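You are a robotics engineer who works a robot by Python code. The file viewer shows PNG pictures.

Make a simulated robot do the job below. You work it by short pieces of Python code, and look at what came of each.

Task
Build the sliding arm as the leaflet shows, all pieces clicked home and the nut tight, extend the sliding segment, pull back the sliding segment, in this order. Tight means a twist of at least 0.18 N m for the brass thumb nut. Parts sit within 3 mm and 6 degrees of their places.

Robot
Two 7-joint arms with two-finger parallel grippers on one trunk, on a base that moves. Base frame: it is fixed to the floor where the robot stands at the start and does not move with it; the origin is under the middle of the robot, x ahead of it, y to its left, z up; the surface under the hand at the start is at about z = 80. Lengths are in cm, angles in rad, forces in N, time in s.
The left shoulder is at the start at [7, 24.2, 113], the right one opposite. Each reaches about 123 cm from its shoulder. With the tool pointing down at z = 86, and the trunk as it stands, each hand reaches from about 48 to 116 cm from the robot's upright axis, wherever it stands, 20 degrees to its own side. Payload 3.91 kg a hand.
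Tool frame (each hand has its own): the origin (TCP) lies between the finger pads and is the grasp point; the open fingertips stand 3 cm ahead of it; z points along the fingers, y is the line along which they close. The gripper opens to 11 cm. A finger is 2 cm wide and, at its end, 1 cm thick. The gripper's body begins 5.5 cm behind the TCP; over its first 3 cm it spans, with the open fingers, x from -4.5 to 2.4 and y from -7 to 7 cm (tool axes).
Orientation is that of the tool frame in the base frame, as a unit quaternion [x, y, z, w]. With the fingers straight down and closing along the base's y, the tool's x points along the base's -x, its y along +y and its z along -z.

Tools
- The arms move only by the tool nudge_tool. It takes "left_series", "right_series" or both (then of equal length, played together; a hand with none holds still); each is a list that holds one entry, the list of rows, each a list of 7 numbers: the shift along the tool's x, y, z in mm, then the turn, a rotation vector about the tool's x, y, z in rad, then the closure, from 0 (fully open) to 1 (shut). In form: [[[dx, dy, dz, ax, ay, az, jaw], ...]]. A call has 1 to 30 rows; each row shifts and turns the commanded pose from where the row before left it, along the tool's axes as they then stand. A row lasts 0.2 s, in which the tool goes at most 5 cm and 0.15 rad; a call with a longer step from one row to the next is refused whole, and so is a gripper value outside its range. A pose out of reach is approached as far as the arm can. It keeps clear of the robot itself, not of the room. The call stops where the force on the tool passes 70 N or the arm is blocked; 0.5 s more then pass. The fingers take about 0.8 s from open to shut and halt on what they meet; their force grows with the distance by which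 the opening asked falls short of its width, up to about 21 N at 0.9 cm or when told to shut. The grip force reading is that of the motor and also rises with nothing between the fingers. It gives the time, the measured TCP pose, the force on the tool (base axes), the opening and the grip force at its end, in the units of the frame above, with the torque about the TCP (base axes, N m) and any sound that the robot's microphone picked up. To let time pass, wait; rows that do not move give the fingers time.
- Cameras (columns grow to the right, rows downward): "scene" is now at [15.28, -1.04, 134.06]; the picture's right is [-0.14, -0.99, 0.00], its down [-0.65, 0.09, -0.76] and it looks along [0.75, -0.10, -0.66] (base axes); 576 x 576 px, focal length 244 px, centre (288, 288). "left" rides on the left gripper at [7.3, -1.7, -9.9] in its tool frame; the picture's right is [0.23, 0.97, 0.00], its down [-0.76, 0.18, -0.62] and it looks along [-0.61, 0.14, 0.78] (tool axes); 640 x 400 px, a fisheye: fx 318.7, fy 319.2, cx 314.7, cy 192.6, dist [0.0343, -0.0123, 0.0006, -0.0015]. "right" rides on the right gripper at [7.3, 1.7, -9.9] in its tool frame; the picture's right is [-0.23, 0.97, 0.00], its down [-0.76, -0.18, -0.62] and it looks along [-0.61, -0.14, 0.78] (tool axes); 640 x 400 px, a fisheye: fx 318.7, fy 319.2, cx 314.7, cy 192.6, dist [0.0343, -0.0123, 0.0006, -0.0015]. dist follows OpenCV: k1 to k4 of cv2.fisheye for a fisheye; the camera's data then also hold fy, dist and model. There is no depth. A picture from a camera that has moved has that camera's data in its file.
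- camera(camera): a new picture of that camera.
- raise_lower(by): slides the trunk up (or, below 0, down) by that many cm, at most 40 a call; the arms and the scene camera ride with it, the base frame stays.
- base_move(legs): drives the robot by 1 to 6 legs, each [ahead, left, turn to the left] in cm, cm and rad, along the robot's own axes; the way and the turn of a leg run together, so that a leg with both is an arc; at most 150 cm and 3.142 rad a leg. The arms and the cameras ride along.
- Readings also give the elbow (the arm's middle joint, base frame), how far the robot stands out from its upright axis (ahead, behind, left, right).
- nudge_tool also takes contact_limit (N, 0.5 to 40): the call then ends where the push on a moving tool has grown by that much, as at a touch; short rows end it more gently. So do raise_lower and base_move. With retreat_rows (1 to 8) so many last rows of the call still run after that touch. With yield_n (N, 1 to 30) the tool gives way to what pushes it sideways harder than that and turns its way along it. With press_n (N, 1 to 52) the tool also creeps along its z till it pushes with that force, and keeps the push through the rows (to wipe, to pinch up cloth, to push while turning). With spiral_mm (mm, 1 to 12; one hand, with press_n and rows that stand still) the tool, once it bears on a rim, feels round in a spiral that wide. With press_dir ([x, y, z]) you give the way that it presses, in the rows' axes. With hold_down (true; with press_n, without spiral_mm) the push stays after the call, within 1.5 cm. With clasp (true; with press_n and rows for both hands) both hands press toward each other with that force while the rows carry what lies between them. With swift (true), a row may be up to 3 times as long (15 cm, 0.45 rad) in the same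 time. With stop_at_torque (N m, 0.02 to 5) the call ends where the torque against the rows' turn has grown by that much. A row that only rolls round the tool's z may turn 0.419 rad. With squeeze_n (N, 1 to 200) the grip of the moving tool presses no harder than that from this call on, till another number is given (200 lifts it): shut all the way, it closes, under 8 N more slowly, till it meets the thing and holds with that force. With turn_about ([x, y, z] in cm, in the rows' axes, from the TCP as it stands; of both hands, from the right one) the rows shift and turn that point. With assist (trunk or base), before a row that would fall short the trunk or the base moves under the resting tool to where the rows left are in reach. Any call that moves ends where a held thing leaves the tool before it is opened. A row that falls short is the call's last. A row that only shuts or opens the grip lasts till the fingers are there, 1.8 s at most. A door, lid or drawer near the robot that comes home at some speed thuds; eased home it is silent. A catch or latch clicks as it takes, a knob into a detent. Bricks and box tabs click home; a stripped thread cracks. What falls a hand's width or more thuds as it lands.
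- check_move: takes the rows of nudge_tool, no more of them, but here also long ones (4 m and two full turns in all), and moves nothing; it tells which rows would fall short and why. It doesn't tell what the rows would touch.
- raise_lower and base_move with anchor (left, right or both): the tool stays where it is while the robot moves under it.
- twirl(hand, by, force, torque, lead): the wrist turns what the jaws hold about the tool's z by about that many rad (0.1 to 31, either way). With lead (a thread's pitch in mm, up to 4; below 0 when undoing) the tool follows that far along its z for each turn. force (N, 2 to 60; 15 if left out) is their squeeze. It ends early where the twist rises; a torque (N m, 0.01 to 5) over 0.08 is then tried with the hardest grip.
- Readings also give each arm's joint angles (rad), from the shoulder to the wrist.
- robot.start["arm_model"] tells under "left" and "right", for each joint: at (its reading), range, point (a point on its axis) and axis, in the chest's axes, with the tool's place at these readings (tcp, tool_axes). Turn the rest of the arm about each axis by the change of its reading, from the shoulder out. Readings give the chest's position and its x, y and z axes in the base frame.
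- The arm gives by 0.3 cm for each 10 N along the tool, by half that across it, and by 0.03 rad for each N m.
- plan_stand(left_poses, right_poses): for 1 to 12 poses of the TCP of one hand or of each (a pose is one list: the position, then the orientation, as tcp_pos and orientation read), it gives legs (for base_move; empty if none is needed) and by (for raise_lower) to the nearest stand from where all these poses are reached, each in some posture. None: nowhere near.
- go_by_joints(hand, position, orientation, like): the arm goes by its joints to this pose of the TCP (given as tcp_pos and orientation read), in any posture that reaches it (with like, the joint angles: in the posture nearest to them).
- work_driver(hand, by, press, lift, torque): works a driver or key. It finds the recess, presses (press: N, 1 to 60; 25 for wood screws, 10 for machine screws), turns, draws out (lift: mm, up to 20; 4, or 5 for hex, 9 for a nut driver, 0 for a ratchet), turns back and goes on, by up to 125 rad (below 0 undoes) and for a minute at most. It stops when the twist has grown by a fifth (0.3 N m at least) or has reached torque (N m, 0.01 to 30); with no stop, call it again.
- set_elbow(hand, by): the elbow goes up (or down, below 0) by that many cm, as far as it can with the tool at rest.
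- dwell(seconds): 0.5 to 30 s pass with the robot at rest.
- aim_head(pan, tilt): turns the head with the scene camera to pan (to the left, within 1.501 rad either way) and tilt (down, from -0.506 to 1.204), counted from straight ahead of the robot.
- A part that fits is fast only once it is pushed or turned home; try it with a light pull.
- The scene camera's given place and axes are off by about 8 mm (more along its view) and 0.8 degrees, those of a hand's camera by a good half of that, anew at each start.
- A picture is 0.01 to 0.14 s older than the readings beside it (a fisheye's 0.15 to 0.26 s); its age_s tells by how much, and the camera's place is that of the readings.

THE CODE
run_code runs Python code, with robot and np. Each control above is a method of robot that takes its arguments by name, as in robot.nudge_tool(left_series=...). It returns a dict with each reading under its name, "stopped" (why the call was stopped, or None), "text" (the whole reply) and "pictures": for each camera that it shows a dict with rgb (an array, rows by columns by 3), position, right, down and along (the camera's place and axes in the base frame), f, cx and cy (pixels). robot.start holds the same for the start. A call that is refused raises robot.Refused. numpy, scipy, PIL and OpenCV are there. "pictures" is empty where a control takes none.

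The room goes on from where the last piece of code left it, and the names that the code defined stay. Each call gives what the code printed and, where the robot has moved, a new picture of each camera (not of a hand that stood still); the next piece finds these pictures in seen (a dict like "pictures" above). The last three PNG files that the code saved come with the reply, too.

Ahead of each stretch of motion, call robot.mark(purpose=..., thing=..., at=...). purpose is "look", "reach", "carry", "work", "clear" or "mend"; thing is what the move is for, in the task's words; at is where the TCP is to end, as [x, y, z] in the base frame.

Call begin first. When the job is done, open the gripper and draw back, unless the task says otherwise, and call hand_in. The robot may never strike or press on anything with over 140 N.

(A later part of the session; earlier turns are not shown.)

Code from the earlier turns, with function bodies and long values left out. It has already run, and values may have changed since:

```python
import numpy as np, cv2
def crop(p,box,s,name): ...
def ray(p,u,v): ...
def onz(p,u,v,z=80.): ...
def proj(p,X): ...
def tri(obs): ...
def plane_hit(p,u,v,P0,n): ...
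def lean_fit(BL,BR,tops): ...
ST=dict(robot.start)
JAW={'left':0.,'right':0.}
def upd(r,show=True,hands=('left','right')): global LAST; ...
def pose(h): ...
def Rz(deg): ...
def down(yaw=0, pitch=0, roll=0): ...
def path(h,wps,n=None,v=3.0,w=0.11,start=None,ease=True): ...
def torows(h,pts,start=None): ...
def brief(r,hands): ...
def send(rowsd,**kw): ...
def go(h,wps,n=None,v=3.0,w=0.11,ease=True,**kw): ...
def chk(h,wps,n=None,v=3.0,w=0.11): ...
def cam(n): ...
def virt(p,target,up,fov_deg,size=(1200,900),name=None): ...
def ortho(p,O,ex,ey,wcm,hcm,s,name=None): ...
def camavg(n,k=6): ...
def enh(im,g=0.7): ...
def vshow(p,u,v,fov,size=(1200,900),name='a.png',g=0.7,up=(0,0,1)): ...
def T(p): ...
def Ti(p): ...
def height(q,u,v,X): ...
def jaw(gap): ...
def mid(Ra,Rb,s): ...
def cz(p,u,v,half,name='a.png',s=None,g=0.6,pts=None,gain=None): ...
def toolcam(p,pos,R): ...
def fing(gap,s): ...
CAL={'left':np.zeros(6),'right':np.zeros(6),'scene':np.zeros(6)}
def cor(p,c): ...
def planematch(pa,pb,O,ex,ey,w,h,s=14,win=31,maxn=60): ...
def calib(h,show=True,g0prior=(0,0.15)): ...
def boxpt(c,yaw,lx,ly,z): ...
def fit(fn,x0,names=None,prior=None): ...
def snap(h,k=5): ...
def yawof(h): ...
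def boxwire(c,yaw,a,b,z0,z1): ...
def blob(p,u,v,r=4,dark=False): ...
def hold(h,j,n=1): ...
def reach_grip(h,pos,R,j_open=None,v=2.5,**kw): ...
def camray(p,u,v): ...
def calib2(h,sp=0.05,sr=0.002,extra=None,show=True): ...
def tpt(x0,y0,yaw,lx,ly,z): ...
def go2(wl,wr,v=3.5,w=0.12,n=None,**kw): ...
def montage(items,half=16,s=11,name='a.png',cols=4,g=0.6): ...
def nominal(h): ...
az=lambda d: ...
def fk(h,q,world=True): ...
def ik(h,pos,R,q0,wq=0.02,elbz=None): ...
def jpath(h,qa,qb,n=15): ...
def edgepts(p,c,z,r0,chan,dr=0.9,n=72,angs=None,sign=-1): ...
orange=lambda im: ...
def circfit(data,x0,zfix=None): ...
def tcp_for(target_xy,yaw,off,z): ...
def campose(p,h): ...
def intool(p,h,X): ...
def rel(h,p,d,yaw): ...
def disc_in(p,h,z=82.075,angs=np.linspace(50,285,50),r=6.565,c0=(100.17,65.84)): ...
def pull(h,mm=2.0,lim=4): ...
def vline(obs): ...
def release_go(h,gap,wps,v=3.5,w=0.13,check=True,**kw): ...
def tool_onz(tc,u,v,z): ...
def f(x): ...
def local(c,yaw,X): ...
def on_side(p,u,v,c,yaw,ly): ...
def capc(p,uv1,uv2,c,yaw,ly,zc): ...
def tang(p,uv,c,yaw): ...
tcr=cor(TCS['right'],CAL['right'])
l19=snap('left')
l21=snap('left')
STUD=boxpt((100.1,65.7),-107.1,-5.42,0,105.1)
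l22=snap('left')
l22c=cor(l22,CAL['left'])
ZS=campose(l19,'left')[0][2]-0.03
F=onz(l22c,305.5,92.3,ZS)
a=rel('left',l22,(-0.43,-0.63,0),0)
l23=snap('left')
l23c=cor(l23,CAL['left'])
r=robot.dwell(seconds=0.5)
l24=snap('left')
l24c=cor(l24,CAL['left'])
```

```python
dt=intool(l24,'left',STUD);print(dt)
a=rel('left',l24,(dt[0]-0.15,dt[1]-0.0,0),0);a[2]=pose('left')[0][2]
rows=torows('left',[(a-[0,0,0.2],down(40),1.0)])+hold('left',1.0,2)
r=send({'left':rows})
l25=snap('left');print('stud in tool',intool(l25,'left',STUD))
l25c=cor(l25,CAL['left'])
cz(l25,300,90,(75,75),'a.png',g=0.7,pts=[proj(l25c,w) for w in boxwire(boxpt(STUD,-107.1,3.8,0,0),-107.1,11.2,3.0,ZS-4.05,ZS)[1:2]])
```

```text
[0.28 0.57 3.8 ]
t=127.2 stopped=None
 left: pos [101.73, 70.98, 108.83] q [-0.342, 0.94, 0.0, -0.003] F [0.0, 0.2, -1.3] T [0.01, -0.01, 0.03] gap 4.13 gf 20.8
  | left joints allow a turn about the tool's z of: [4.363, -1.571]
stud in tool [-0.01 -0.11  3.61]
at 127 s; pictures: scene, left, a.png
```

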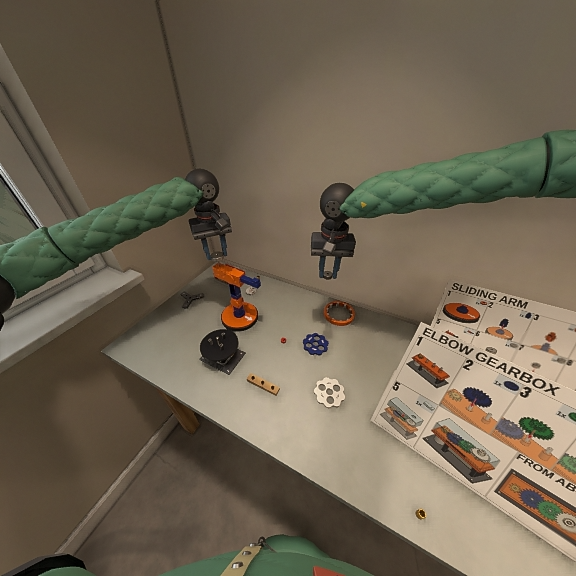

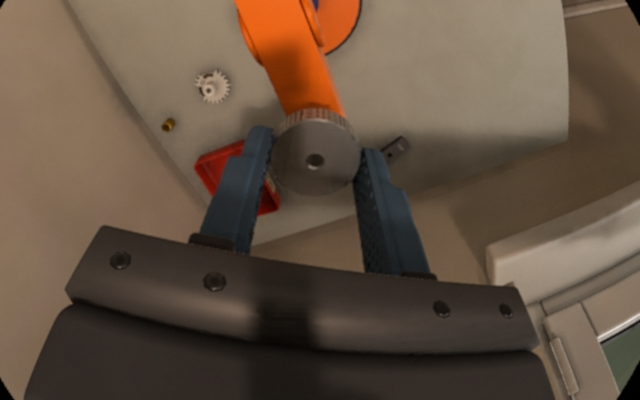

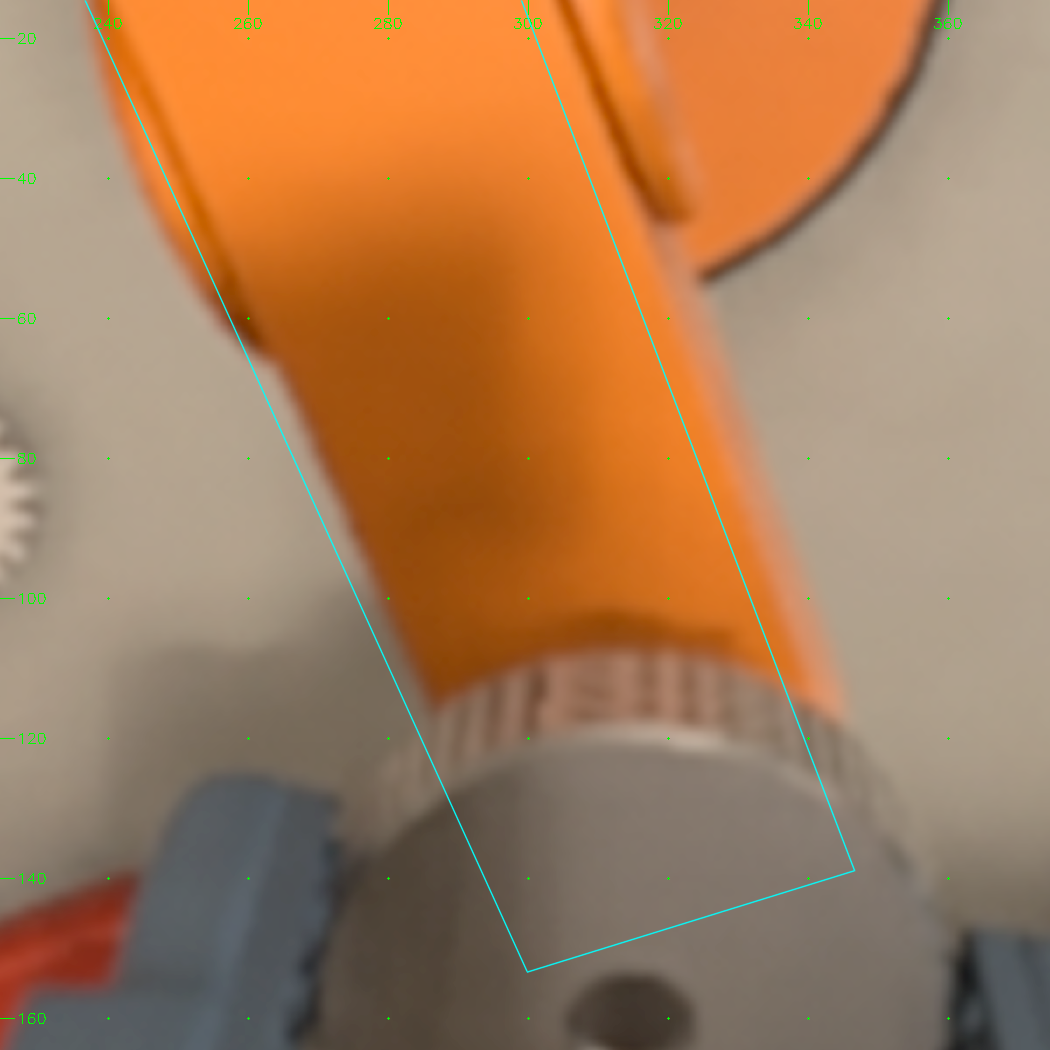

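```python
def track(pa,pb,uv,k=9,m=22):
    A=cv2.cvtColor(pa['rgb'],cv2.COLOR_RGB2GRAY).astype(np.float32);B=cv2.cvtColor(pb['rgb'],cv2.COLOR_RGB2GRAY).astype(np.float32)
    x,y=int(uv[0]),int(uv[1]);t=A[y-k:y+k+1,x-k:x+k+1];S=B[y-k-m:y+k+m+1,x-k-m:x+k+m+1]
    c=cv2.matchTemplate(S,t,cv2.TM_CCOEFF_NORMED);j,i=np.unravel_index(c.argmax(),c.shape)
    dx=0.5*(c[j,i-1]-c[j,i+1])/(c[j,i-1]-2*c[j,i]+c[j,i+1]);dy=0.5*(c[j-1,i]-c[j+1,i])/(c[j-1,i]-2*c[j,i]+c[j+1,i])
    return np.array([x+i-m+dx,y+j-m+dy]),c[j,i]
for (ua,ub,z) in [((274,64.5),(263.5,66),100.8),((330,44.7),(320.5,46.3),100.8),((285,91),(277.5,94),ZS)]:
    A,B=onz(l24c,*ua,z),onz(l25c,*ub,z);print(local((100.1,65.7),-107.1,A),local((100.1,65.7),-107.1,B),(B-A))
for uv in [(215,86),(174,121),(396,150)]:
    q,c=track(l24,l25,uv);z=81;print(c,onz(l25c,*q,z)-onz(l24c,*uv,z),onz(l24c,*uv,z))
print('l22',onz(l22c,216,76,83),onz(l22c,178,109,81),onz(l22c,381,137,81))
```

```text
[ -1.74   1.82 100.8 ] [ -1.65   1.62 100.8 ] [-0.22 -0.03  0.  ]
[ -1.75  -1.57 100.8 ] [ -1.72  -1.81 100.8 ] [-0.24  0.04  0.  ]
[ -3.13   1.59 101.97] [ -3.19   1.26 101.97] [-0.3   0.15  0.  ]
0.9574515 [-0.23  0.04  0.  ] [115.53  66.89  81.  ]
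0.9410381 [-0.25  0.05  0.  ] [123.79  66.5   81.  ]
0.91779494 [-0.22  0.02  0.  ] [102.04  88.95  81.  ]
l22 [114.85  66.52  83.  ] [124.13  66.35  81.  ] [102.31  88.92  81.  ]
at 127 s; pictures: none, as the robot has not moved
```

```python
def lower(h,cm,n,lim=3,**kw):
    z0=pose(h)[0][2];d=pose(h)[1].inv().apply([0,0,-cm*10/n])
    r=send({h:[[float(d[0]),float(d[1]),float(d[2]),0,0,0,JAW[h]]]*n},contact_limit=lim,**kw);print('sunk',round(z0-pose(h)[0][2],2));return r
r=lower('left',4.0,12,3)
```

```text
t=130.0 stopped=stopped in row 11 (left hand): the force on the tool changed by as much as was asked; the commanded pose now lies on the row's line, as far along as the tool got
 left: pos [101.85, 70.99, 105.7] q [-0.342, 0.94, 0.0, -0.003] F [-0.3, 0.0, -1.5] T [0.02, -0.02, -0.01] gap 4.13 gf 20.7
  | left joints allow a turn about the tool's z of: [4.363, -1.571]
  | stopped in row 11 (left hand): the force on the tool changed by as much as was asked; the commanded pose now lies on the row's line, as far along as the tool got
sunk 3.13
at 130 s; pictures: scene, left
```

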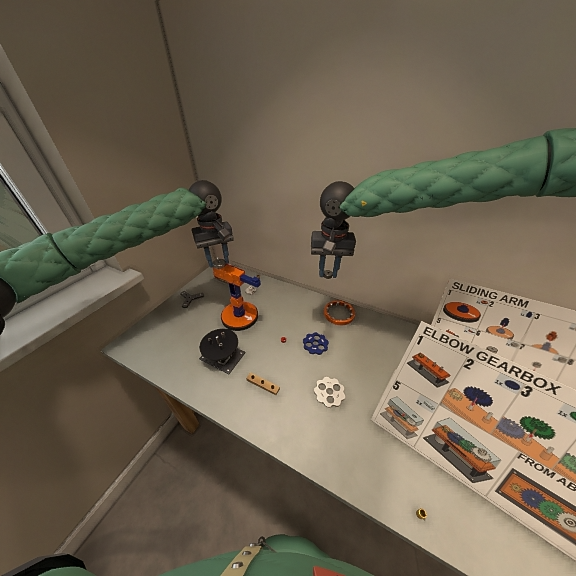

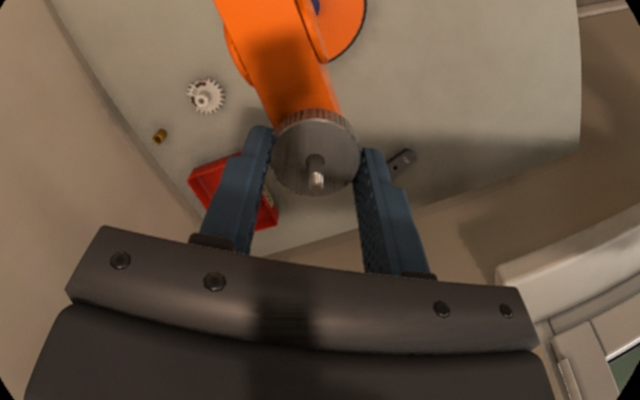

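```python
AX=np.array([100.05,65.72,0]);FW=Rz(-107.1).apply([1,0,0]);LF=Rz(-17.1).apply([1,0,0])
pl=pose('left')[0];pr=pose('right')[0]
Wl=np.r_[(STUD-9.5*LF)[:2],103.0]
wl=[(pl+[0,0,5],down(38)),(np.r_[(STUD-5*LF)[:2],111],down(18,20)),(np.r_[(STUD-9.5*LF)[:2],107.5],down(-6,48)),(Wl,down(-17,65),jaw(5))]
WSoff=tool_onz(tcr,306.8,159.8,2.15);print('small weight hole',WSoff)
tg=tcp_for(STUD,10,WSoff[:2],112.3)
wr=[((100.3,40,111),down(10)),((100.8,52,113.5),down(10)),((101.4,66,114),down(10)),(tg,down(10))]
JAW['left']=jaw(5.8)
pl_=path('left',wl,None,2.0,0.11);n=len(pl_)
rl=hold('left',jaw(5.8),1)+torows('left',pl_)+hold('left',jaw(5),5)
rr_=hold('right',1.0,4)+torows('right',path('right',wr,len(rl)-6))+hold('right',1.0,2)
JAW['left']=1.0
print(len(rl),len(rr_),robot.check_move(left_series=[rl],right_series=[rr_])['text'])
q=np.array(ST['left_joint angles'])
for p_,R_,j_ in pl_[::2]+[pl_[-1]]:
    q,err,P=ik('left',p_,R_,q,wq=0.3);print(q,round(err,2),P[3])
```

```text
small weight hole [-0.21 -0.09  2.15]
25 25 every row is in reach
[ 1.3   0.85 -1.23  1.71  1.41 -1.72  1.35] 0.0 [ 60.64  98.44 118.72]
[ 1.34  0.85 -1.22  1.71  1.44 -1.76  1.34] 0.0 [ 61.02  98.45 120.2 ]
[ 1.34  0.89 -1.22  1.78  1.37 -1.72  1.25] 0.0 [ 59.62  99.5  120.64]
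[ 1.33  0.96 -1.23  1.91  1.26 -1.64  1.16] 0.0 [ 56.13 101.69 120.95]
[ 1.31  1.04 -1.23  2.02  1.15 -1.53  1.06] 0.0 [ 52.37 103.65 121.1 ]
[ 1.26  1.13 -1.23  2.12  1.05 -1.35  0.98] 0.0 [ 47.78 105.51 120.95]
[ 1.2   1.21 -1.24  2.19  0.93 -1.14  0.92] 0.0 [ 43.27 106.88 120.85]
[ 1.13  1.27 -1.26  2.21  0.78 -0.91  0.87] 0.0 [ 39.87 107.62 120.63]
[ 1.03  1.31 -1.26  2.2   0.58 -0.64  0.92] 0.0 [ 37.29 107.93 119.78]
[ 0.94  1.32 -1.23  2.18  0.42 -0.49  0.98] 0.0 [ 36.25 107.92 118.83]
[ 0.94  1.32 -1.23  2.18  0.42 -0.49  0.98] 0.0 [ 36.25 107.92 118.83]
at 130 s; pictures: scene
```

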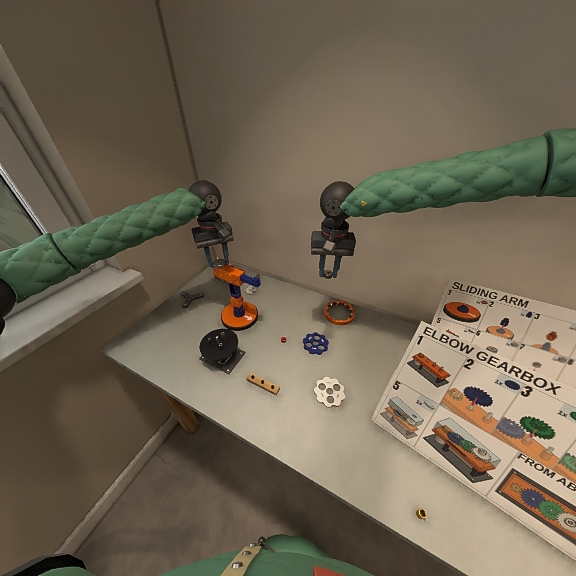

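```python
robot.mark(purpose="carry",thing="small steel weight",at=[float(tg[0]),float(tg[1]),106.6])
r=send({'left':rl,'right':rr_})
print(yawof('right'),ST['right_elbow'],ST['left_elbow'],ST['left_joint angles'])
t9=snap('right');t9c=cor(t9,CAL['right']);l26=snap('left');l26c=cor(l26,CAL['left'])
cz(t9,310,125,60,'a.png',g=0.7,pts=[[proj(t9c,STUD)],[proj(t9c,STUD-[0,0,2])]])
cz(l26,*proj(l26c,STUD-[0,0,1]),55,'b.png',g=0.7,pts=[[proj(l26c,STUD)]])
```

```text
t=135.5 stopped=None
 left: pos [92.82, 73.67, 102.96] q [0.125, 0.834, -0.077, 0.531] F [1.5, -0.1, -0.6] T [0.04, 0.0, -0.02] gap 5.04 gf 0.0
 right: pos [101.41, 70.99, 112.48] q [-0.089, 0.996, 0.001, 0.001] F [1.0, -0.4, -0.5] T [0.0, -0.01, 0.0] gap 2.73 gf 21.5
  | left joints allow a turn about the tool's z of: [4.887, -3.665]
  | right joints allow a turn about the tool's z of: [4.538, -1.047]
(np.float64(10.21), array([0.1 , 0.12])) [86.48, 22.89, 141.43] [35.52, 107.71, 119.02] [0.934, 1.316, -1.215, 2.194, 0.415, -0.51, 0.981]
at 136 s; pictures: scene, right, left, a.png, b.png
```

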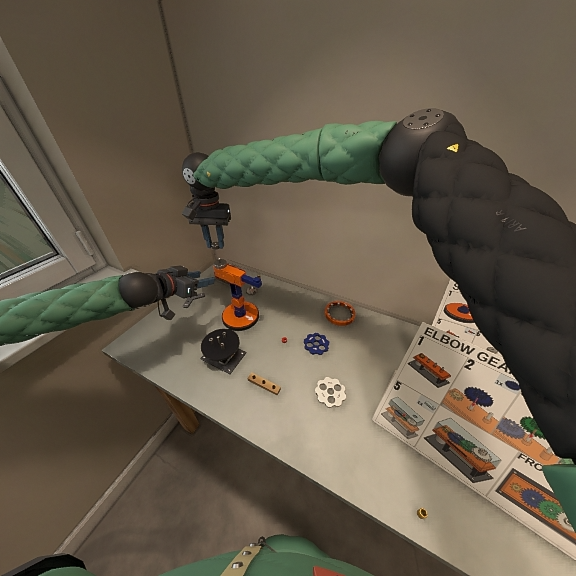

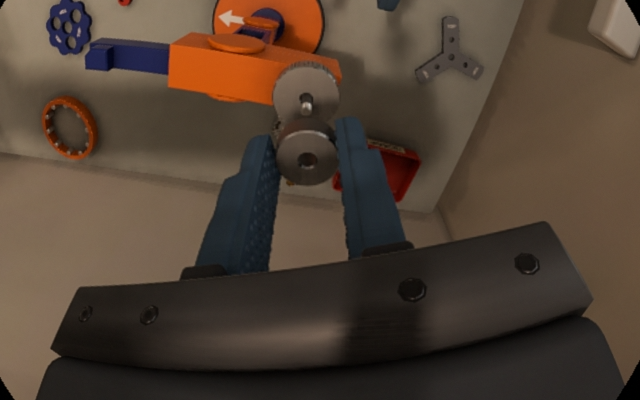

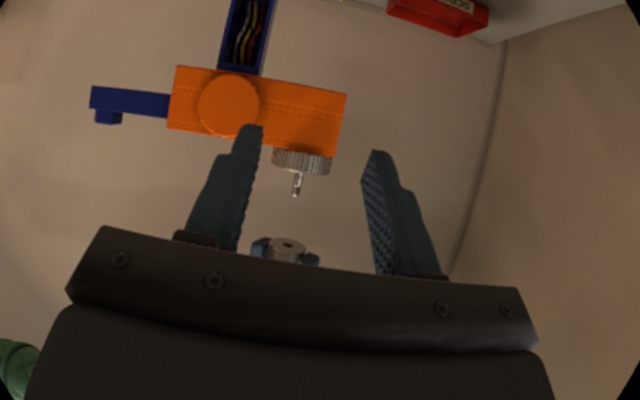

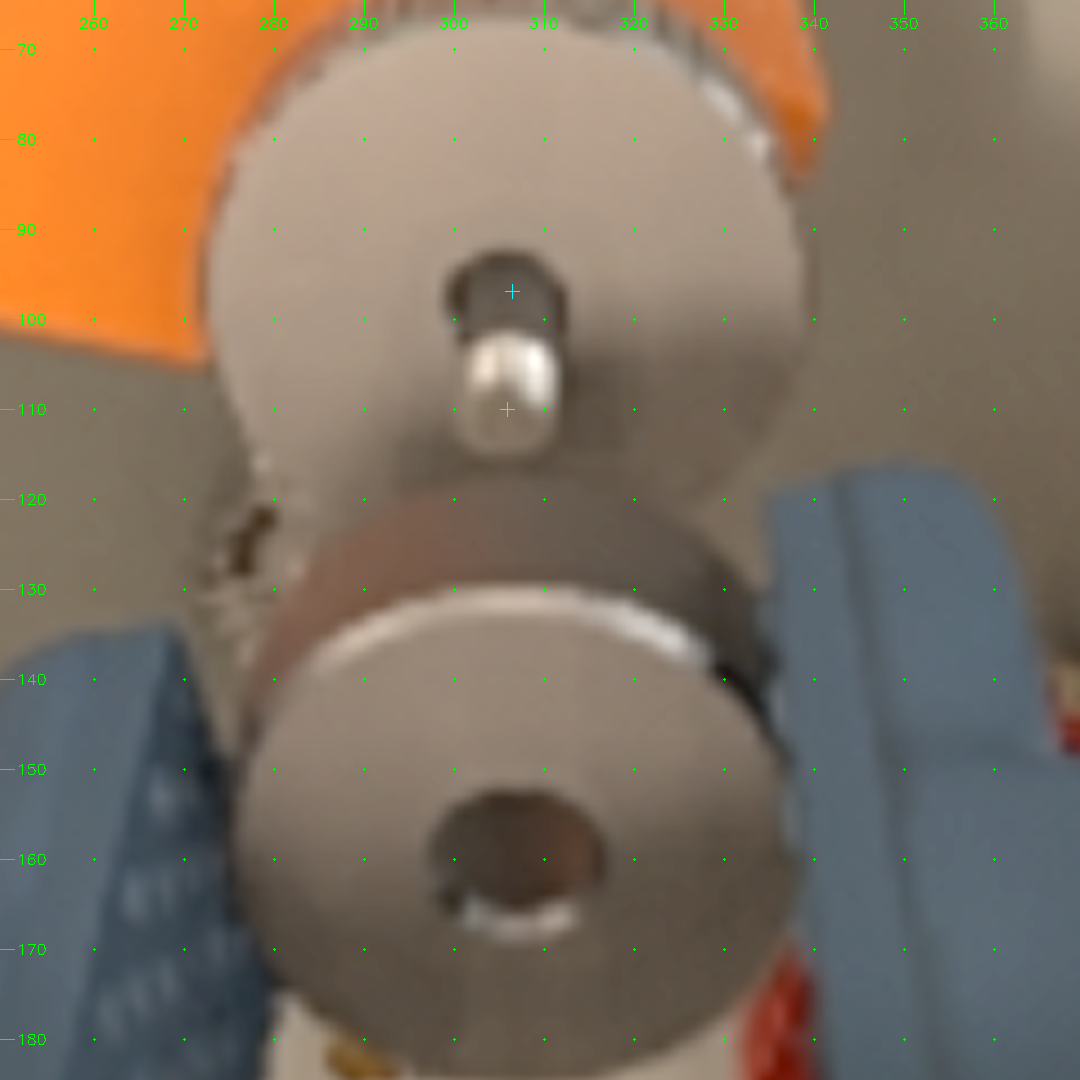

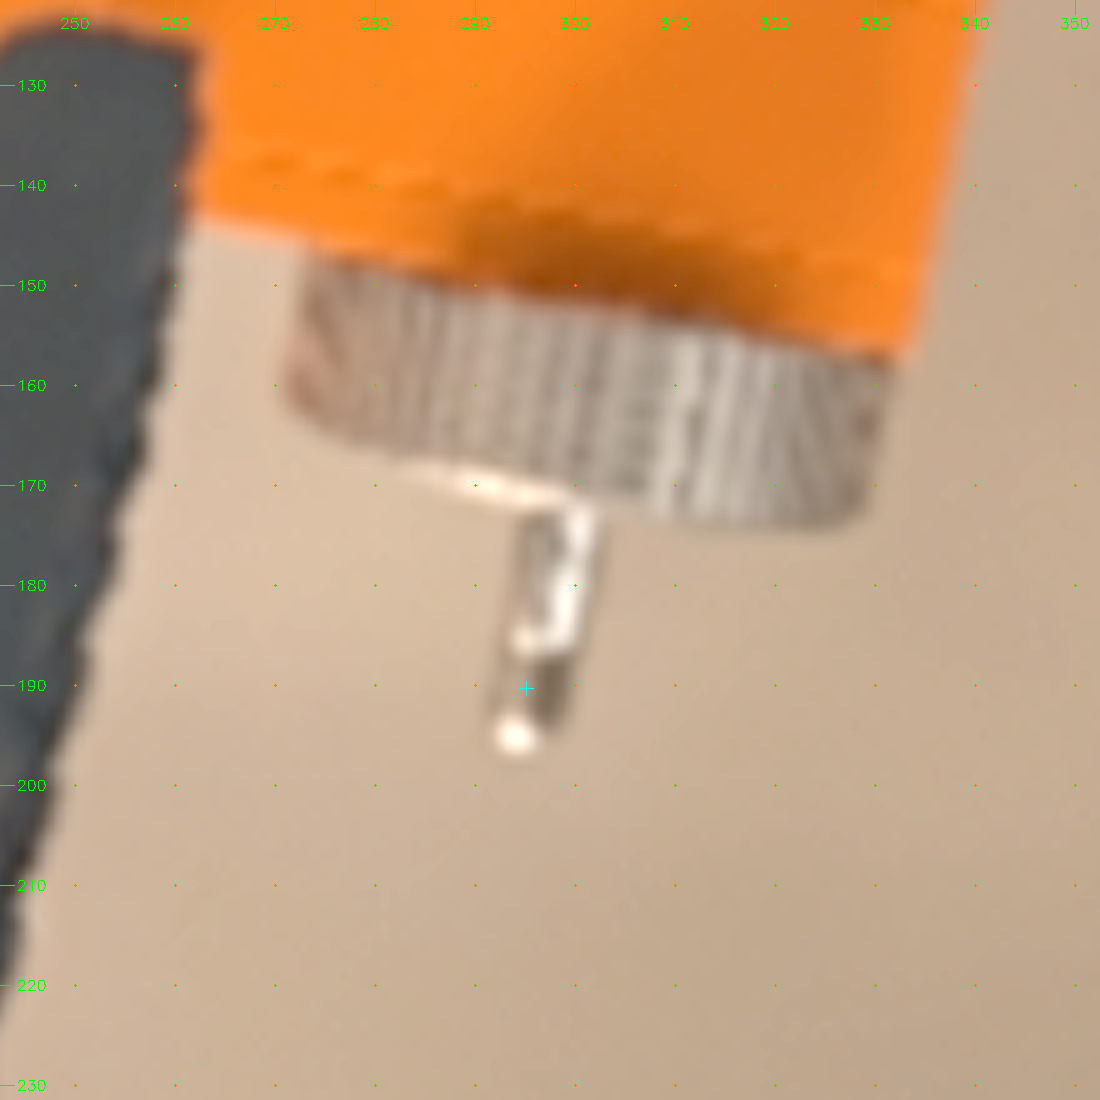

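```python
print(campose(t9,'right')[0])
for zt in(8.8,9.0,9.2):
    c_=tool_onz(tcr,305.7,97.8,zt);print(zt,c_,[round(np.linalg.norm(tool_onz(tcr,u,v,zt)-c_),2) for u,v in[(272.3,97),(338.7,97)]],tool_onz(tcr,305.7,110.7,zt-1.9))
for zt in(2.0,2.15):
    c_=tool_onz(tcr,307,160,zt);print('held',zt,c_,[round(np.linalg.norm(tool_onz(tcr,u,v,zt)-c_),2) for u,v in[(275,158),(338.5,158)]])
def side(p,u,v): return local(STUD[:2],-107.1,plane_hit(p,u,v,STUD,LF))
print('stud top',side(l26c,294.7,196.5),'stud mid',side(l26c,298.3,175),'weight top',side(l26c,271,163),side(l26c,329,173))
cz(l26,286,250,40,'a.png',g=0.7)
u,v=blob(l26,288,245,5,dark=True);print(u,v,side(l26c,u,v))
```

```text
[101.44  71.06 112.53]
8.8 [-0.01 -0.24  8.8 ] [np.float64(2.03), np.float64(2.0)] [-0.02 -0.2   6.9 ]
9.0 [-0.09 -0.26  9.  ] [np.float64(2.05), np.float64(2.02)] [-0.11 -0.22  7.1 ]
9.2 [-0.16 -0.28  9.2 ] [np.float64(2.07), np.float64(2.04)] [-0.2  -0.25  7.3 ]
held 2.0 [-0.13 -0.05  2.  ] [np.float64(1.37), np.float64(1.34)]
held 2.15 [-0.22 -0.08  2.15] [np.float64(1.39), np.float64(1.36)]
stud top [ -0.06  -0.   105.55] stud mid [ -0.01   0.   103.98] weight top [  2.01   0.   103.49] [ -2.11   0.   103.44]
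287.7831325301205 244.9590361445783 [ -0.23  -0.   109.29]
at 136 s; pictures: a.png
```

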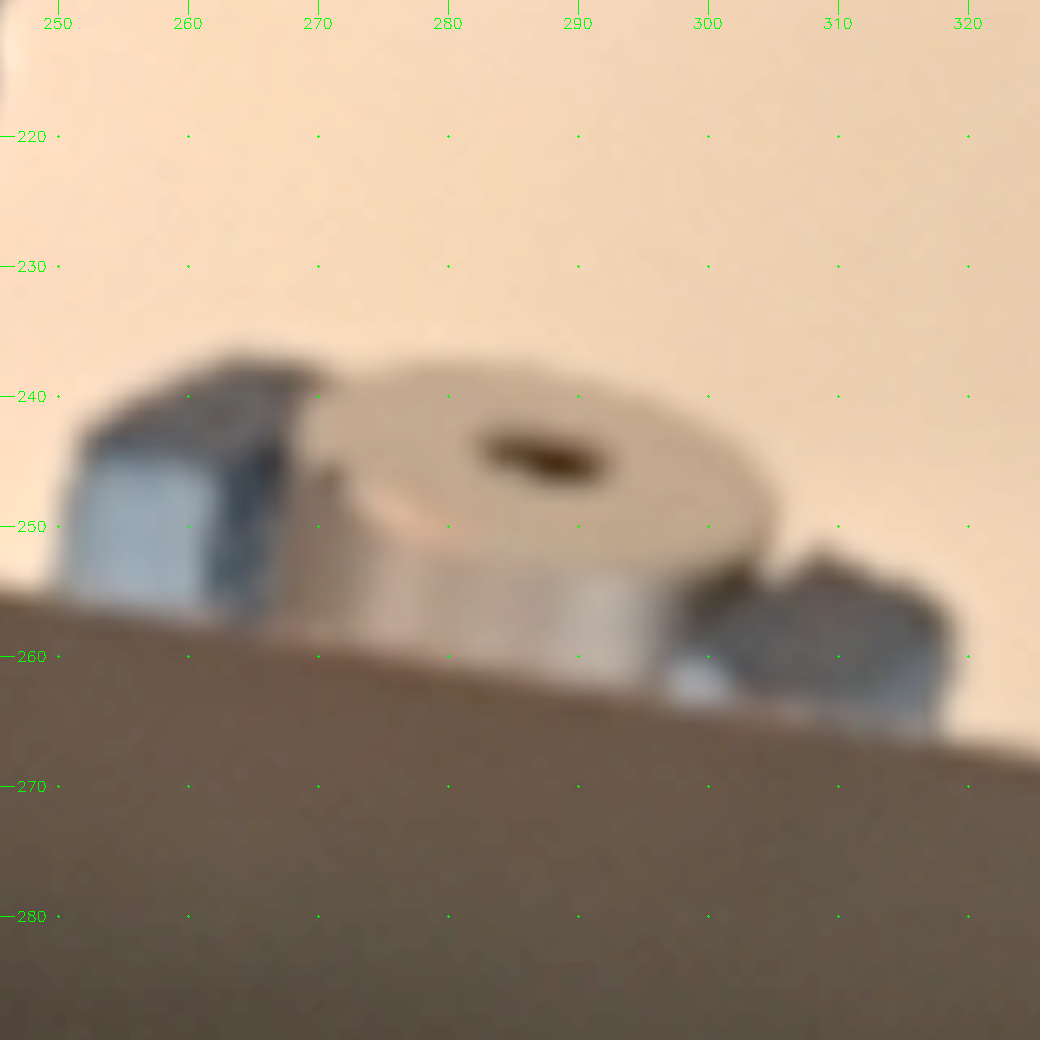

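```python
a=rel('right',t9,(0.06,-0.17,0),0);a[2]=pose('right')[0][2]-3.35
r=send({'right':torows('right',path('right',[(a,down(10.2))],n=3))+hold('right',1.0,2)})
t10=snap('right');l27=snap('left');l27c=cor(l27,CAL['left'])
cz(l27,295,195,35,'a.png',g=0.7);cz(t10,307,125,50,'b.png',g=0.7)
```

```text
t=136.6 stopped=None
 right: pos [101.55, 70.86, 109.29] q [-0.09, 0.996, 0.0, 0.0] F [-0.1, 0.4, -0.1] T [0.01, 0.0, -0.03] gap 2.73 gf 21.3
  | right joints allow a turn about the tool's z of: [4.538, -1.047]
at 137 s; pictures: scene, right, a.png, b.png
```

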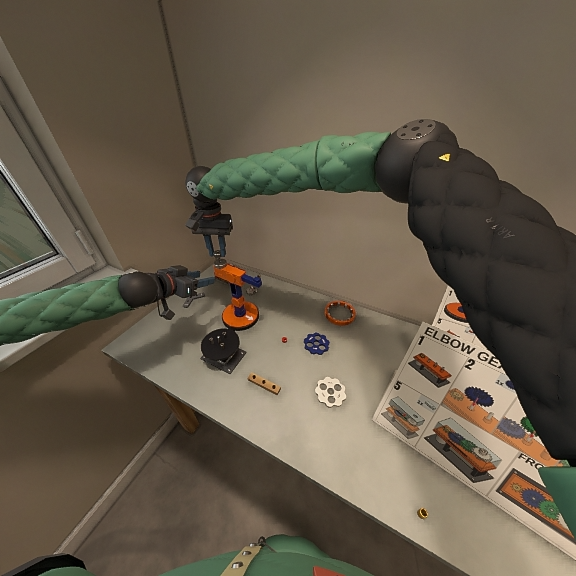

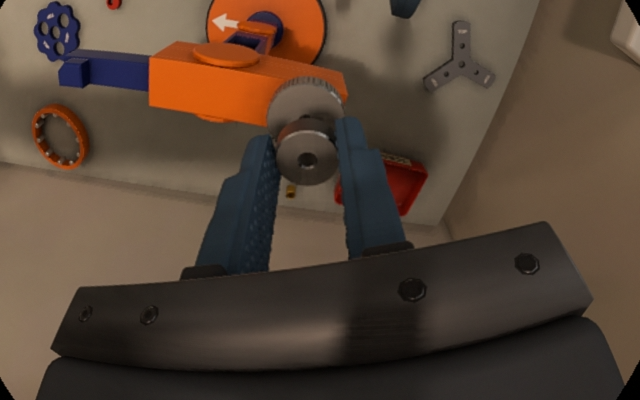

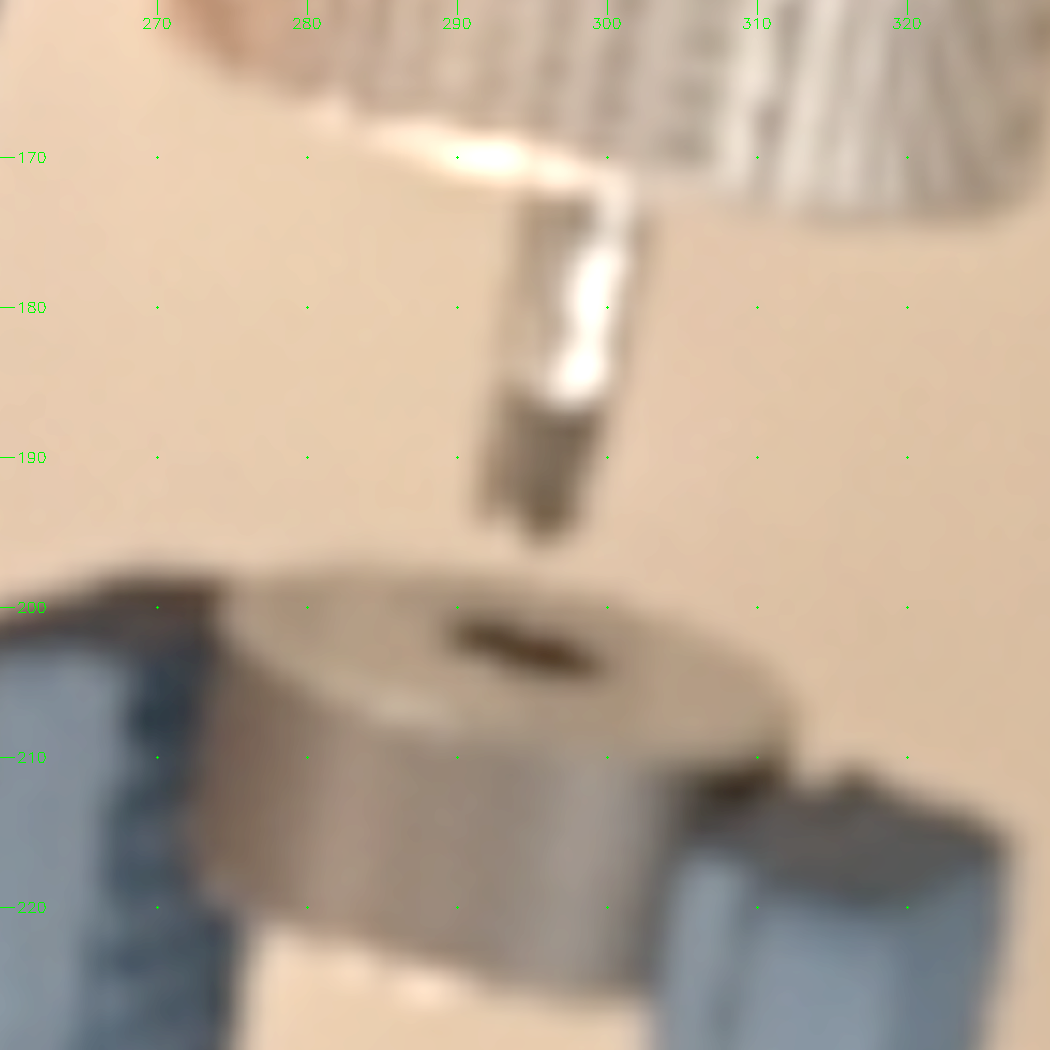

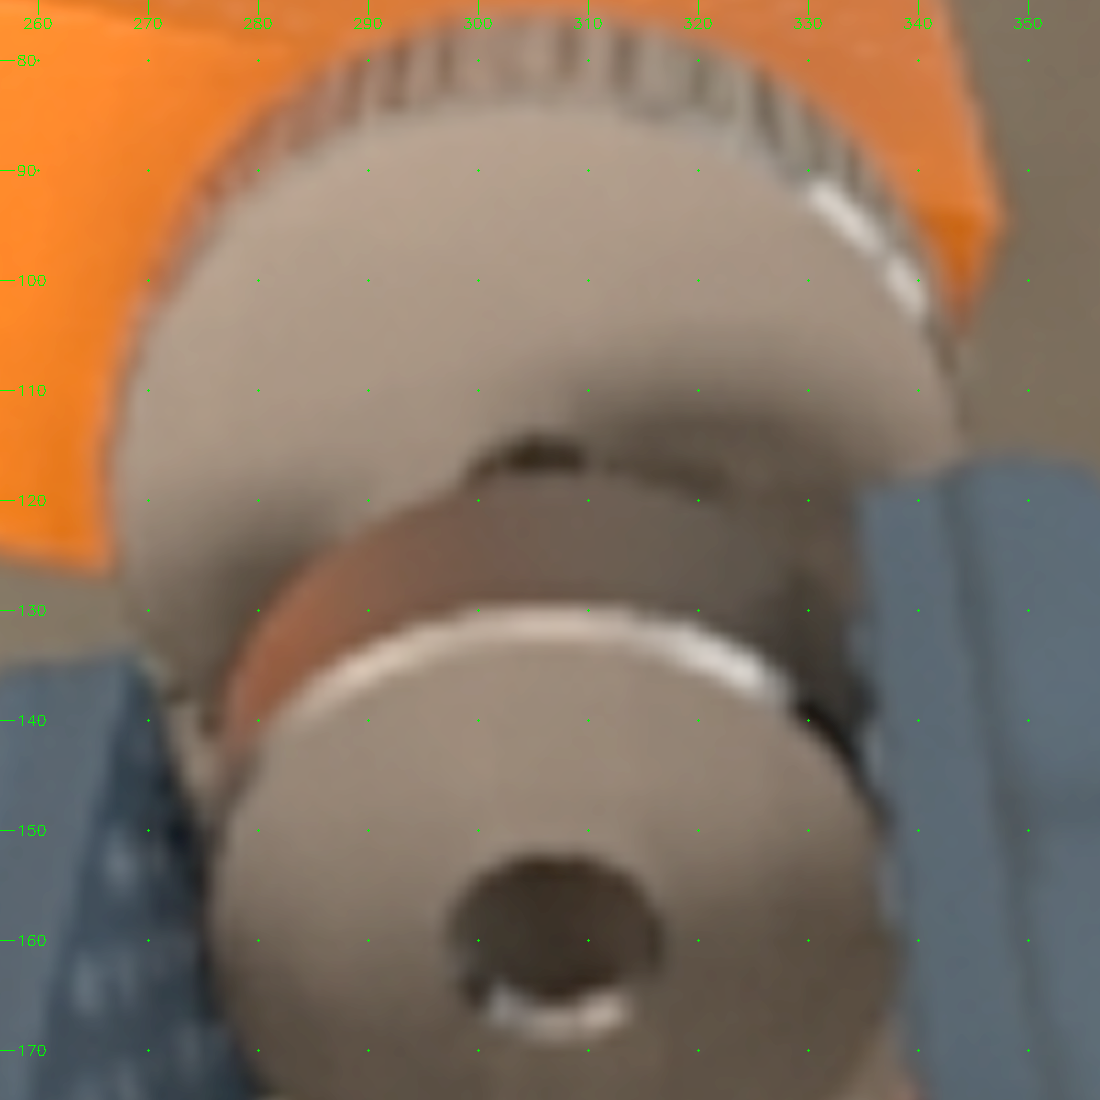

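```python
zt=campose(t10,'right')[0][2]-103.4
c_=tool_onz(tcr,305.4,120.2,zt);print(zt,c_,[round(np.linalg.norm(tool_onz(tcr,u,v,zt)-c_),2) for u,v in[(266,118),(305,84),(305.3,113.7)]],side(l27c,294.3,202.8),side(l27c,295.2,193))
d=c_[:2]-np.array([-0.2,-0.08]);print(d)
if np.linalg.norm(d)<0.15:
    r=lower('right',3.2,10,3)
    l28=snap('left');cz(l28,298,180,40,'a.png',g=0.7)
```

```text
5.943837202767412 [-0.14 -0.22  5.94] [np.float64(2.1), np.float64(2.04), np.float64(0.38)] [ -0.1   -0.   106.02] [ -0.03  -0.   105.3 ]
[ 0.06 -0.14]
at 137 s; pictures: none, as the robot has not moved
```

```python
z0=pose('right')[0][2]
r=send({'right':[[0.3,-1.2,1.5,0,0,0,1.0]]+[[0,0,3.2,0,0,0,1.0]]*10},contact_limit=3);print('sunk',z0-pose('right')[0][2])
l28=snap('left');cz(l28,298,180,40,'a.png',g=0.7)
```

```text
t=138.3 stopped=stopped in row 6 (right hand): the force on the tool changed by as much as was asked; the commanded pose now lies on the row's line, as far along as the tool got
 right: pos [101.41, 70.67, 108.02] q [-0.09, 0.996, 0.0, 0.0] F [1.4, 1.7, -1.1] T [0.06, -0.05, 0.02] gap 2.73 gf 20.7
  | right joints allow a turn about the tool's z of: [5.236, -1.047]
  | stopped in row 6 (right hand): the force on the tool changed by as much as was asked; the commanded pose now lies on the row's line, as far along as the tool got
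sunk 1.2700000000000102
at 138 s; pictures: scene, right, a.png
```

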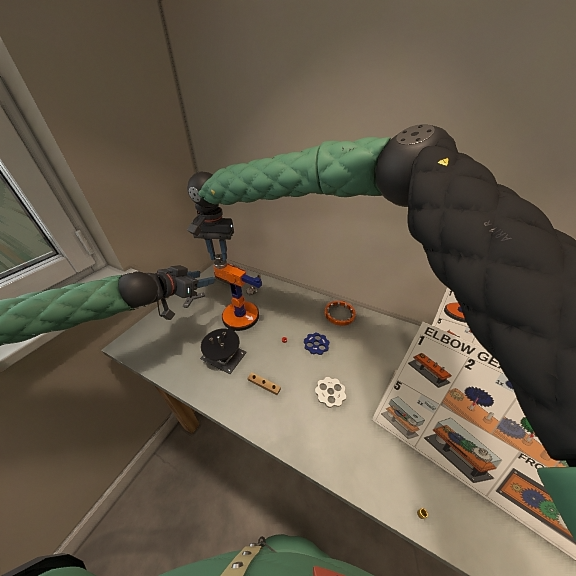

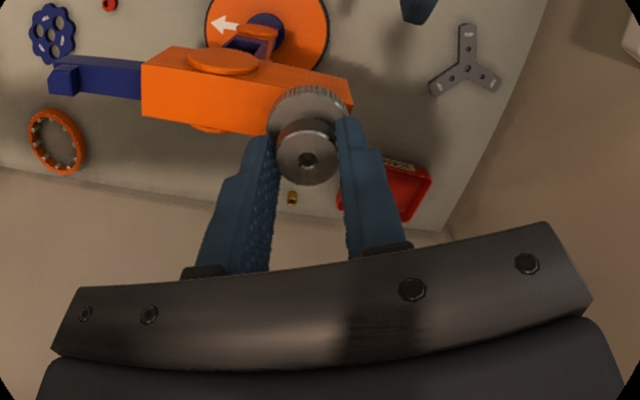

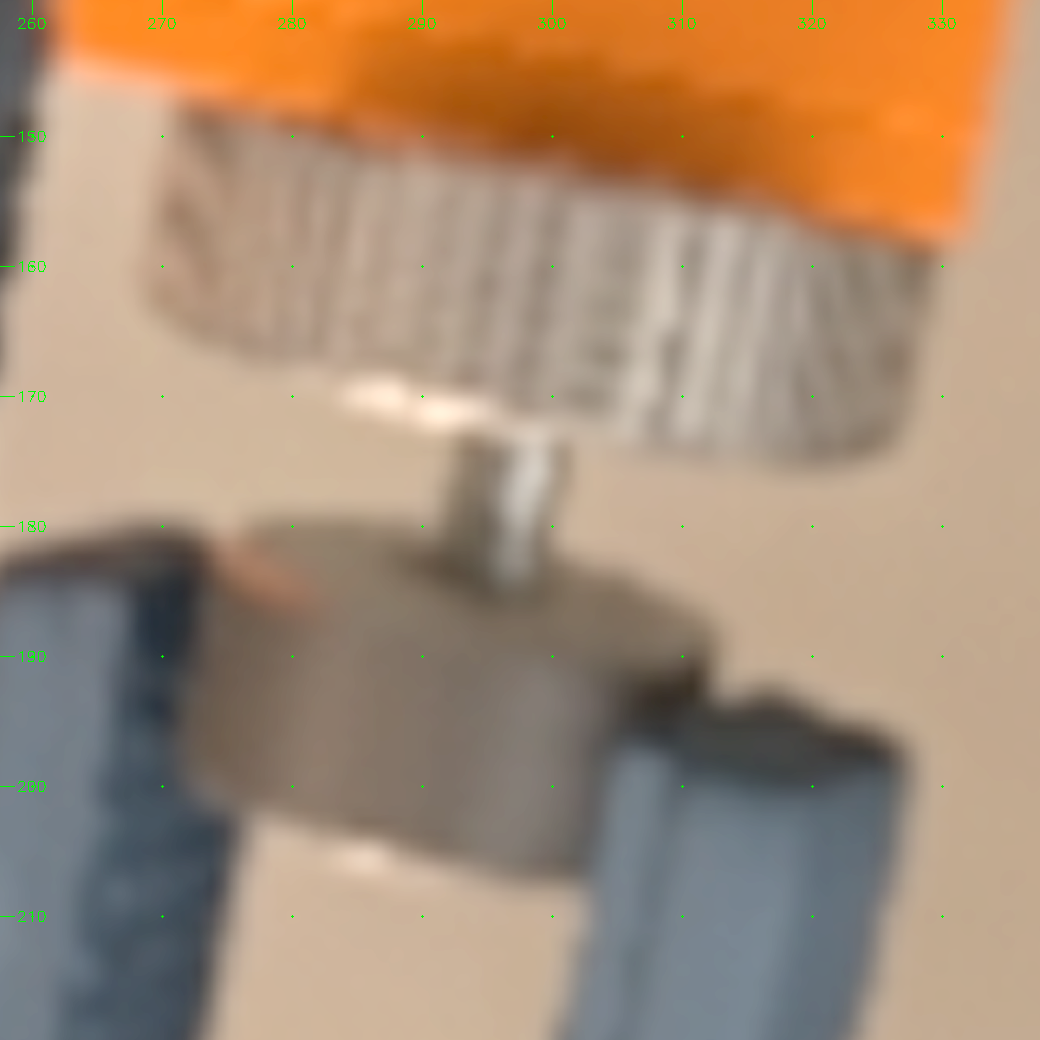

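```python
z0=pose('right')[0][2];d=pose('right')[1].inv().apply([0.8,1.0,-1.0])
r=send({'right':[[float(d[0]),float(d[1]),float(d[2]),0,0,0,1.0]]+[[0,0,3.0,0,0,0,1.0]]*6},contact_limit=4);print('sunk',z0-pose('right')[0][2])
l29=snap('left');cz(l29,298,175,40,'a.png',g=0.7)
```

```text
t=140.2 stopped=stopped in row 7 (right hand): the force on the tool changed by as much as was asked; the commanded pose now lies on the row's line, as far along as the tool got
 right: pos [101.5, 70.74, 106.83] q [-0.09, 0.996, 0.0, 0.0] F [0.1, 1.1, 0.5] T [0.05, -0.01, 0.0] gap 2.73 gf 21.0
  | right joints allow a turn about the tool's z of: [5.236, -1.047]
  | stopped in row 7 (right hand): the force on the tool changed by as much as was asked; the commanded pose now lies on the row's line, as far along as the tool got
sunk 1.1899999999999977
at 140 s; pictures: scene, right, a.png
```

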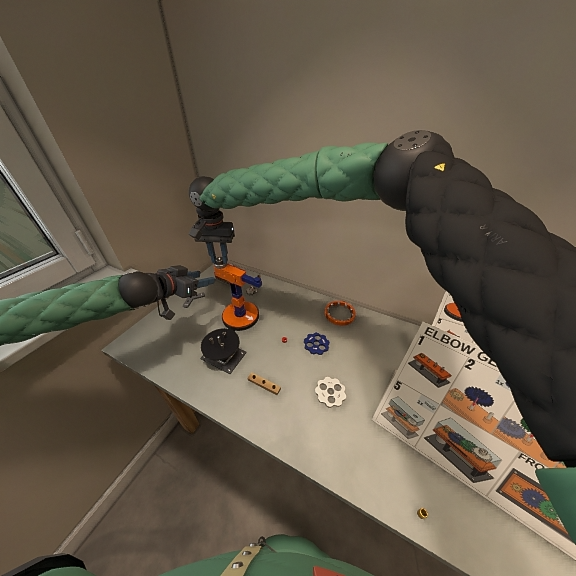

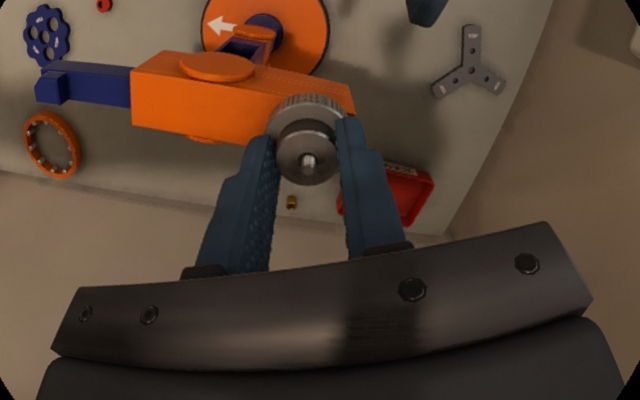

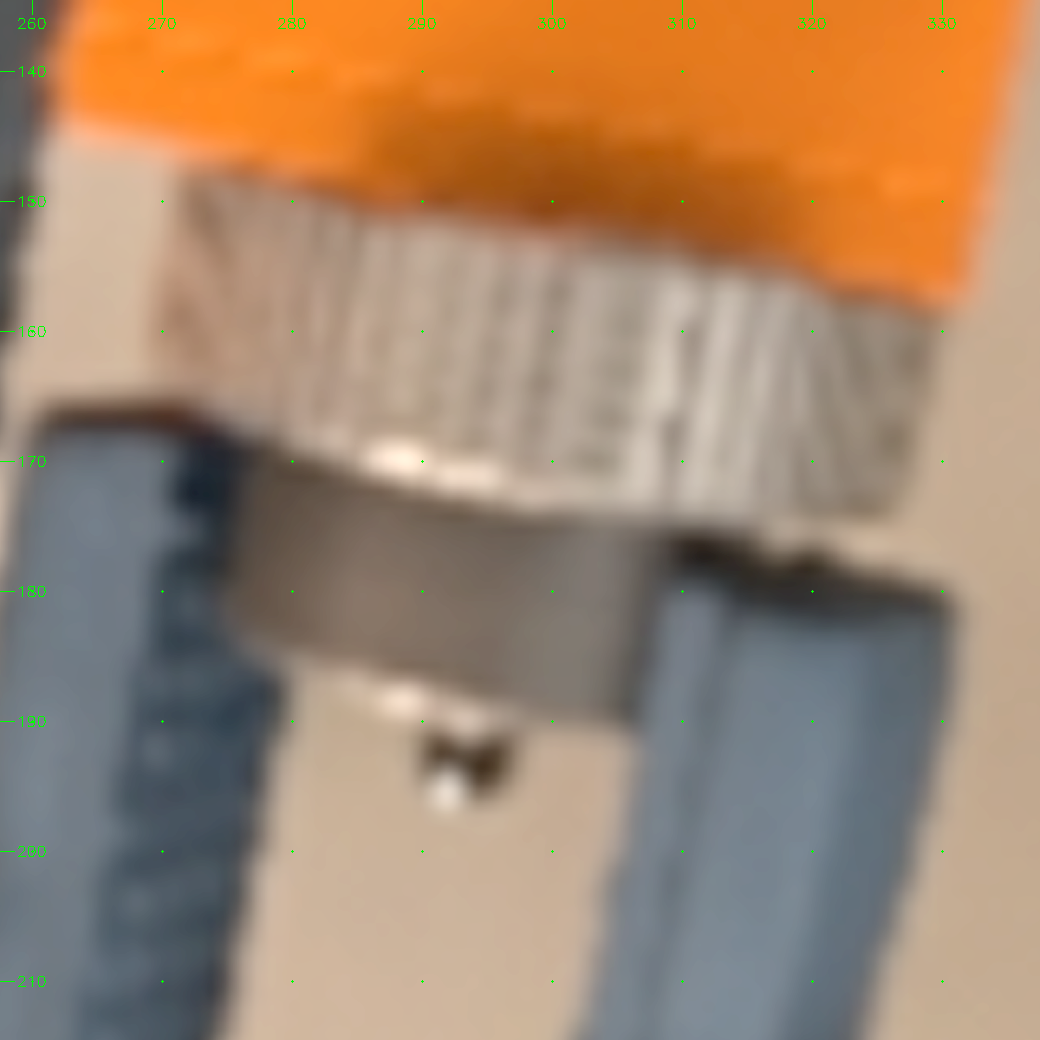

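```python
p0=pose('right')[0];print(ST['right_joint angles'],ST['right_elbow'])
NUT=np.array([42.9,-71.35,80.9]);GRP=np.array([59.75,-82.06,82.6])
def chkpath(h,wps,n=29):
    rows=torows(h,path(h,wps,n));t=robot.check_move(**{h+'_series':[rows]})['text'];print(t)
base=[(p0+[0,0,7],down(8)),((96,40,117),down(-10)),((85,-3,117),down(-40)),((72,-36,113),down(-65))]
chkpath('right',base+[((52,-62,98),down(-85)),((42.9,-71.35,87),down(-95)),((42.9,-71.35,83.3),down(-95))])
chkpath('right',base+[((62,-66,102),down(-85)),((59.75,-82,90),down(-95)),((59.75,-82,83.5),down(-95))])
for tgt in((42.9,-71.35,83.3),(59.75,-82,83.5)):
  for q0 in([1.5,1.2,-2.3,1.5,-1.4,1.0,-1.5],[2.8,1.2,-2.5,1.5,-1.4,1.0,-1.5],[0.3,1,-0.5,1.5,-1.4,1.6,-1.5],[-0.8,1,0.6,1.5,-1.4,1.4,-1.5],[1.0,1.9,-1,1.5,-1.4,1.0,-1.5]):
    q,err,P=ik('right',np.array(tgt),down(-95),np.array(q0),wq=0.05);print(tgt,q,round(err,2),P[3])
print(robot.plan_stand(right_poses=[[42.9,-71.35,83.3,*down(-95).as_quat()],[59.75,-82,83.5,*down(-95).as_quat()]])['text'])
```

```text
[1.796, -0.096, -1.934, 1.206, -1.22, 1.295, -1.957] [87.1, 22.91, 138.82]
every row is in reach
every row is in reach
(42.9, -71.35, 83.3) [ 1.4   2.2  -2.1   1.44 -1.34  0.93 -2.2 ] 0.0 [ 14.59 -42.05 131.38]
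(42.9, -71.35, 83.3) [ 1.78  2.34 -2.05  1.44 -1.68  1.24 -2.18] 0.0 [  9.09 -38.49 119.1 ]
(42.9, -71.35, 83.3) [-1.06  0.7   1.18  1.44 -1.95  1.49 -2.24] 0.0 [  9.18 -34.75 107.66]
(42.9, -71.35, 83.3) [-1.15  0.73  1.15  1.44 -1.86  1.41 -2.21] 0.0 [  8.65 -35.97 111.27]
(42.9, -71.35, 83.3) [ 1.3   2.17 -2.1   1.44 -1.26  0.87 -2.22] 0.0 [ 16.51 -42.66 133.7 ]
(59.75, -82, 83.5) [ 1.63  1.86 -2.24  0.96 -1.2   1.07 -2.32] 0.0 [ 32.48 -46.64 125.13]
(59.75, -82, 83.5) [ 2.09  1.99 -2.26  0.96 -1.62  1.29 -2.28] 0.0 [ 28.97 -45.1  116.53]
(59.75, -82, 83.5) [-0.79  1.07  0.94  0.96 -1.9   1.44 -2.31] 0.0 [ 28.95 -43.29 110.17]
(59.75, -82, 83.5) [-1.03  1.15  0.88  0.96 -1.64  1.3  -2.28] 0.0 [ 28.89 -44.97 116.  ]
(59.75, -82, 83.5) [ 0.99  1.76 -1.97  0.96 -0.79  0.92 -2.44] 0.0 [ 38.18 -46.79 130.79]
legs: [[0.0, -15.0, 0.0]]
by: 0.0
at 140 s; pictures: scene
```

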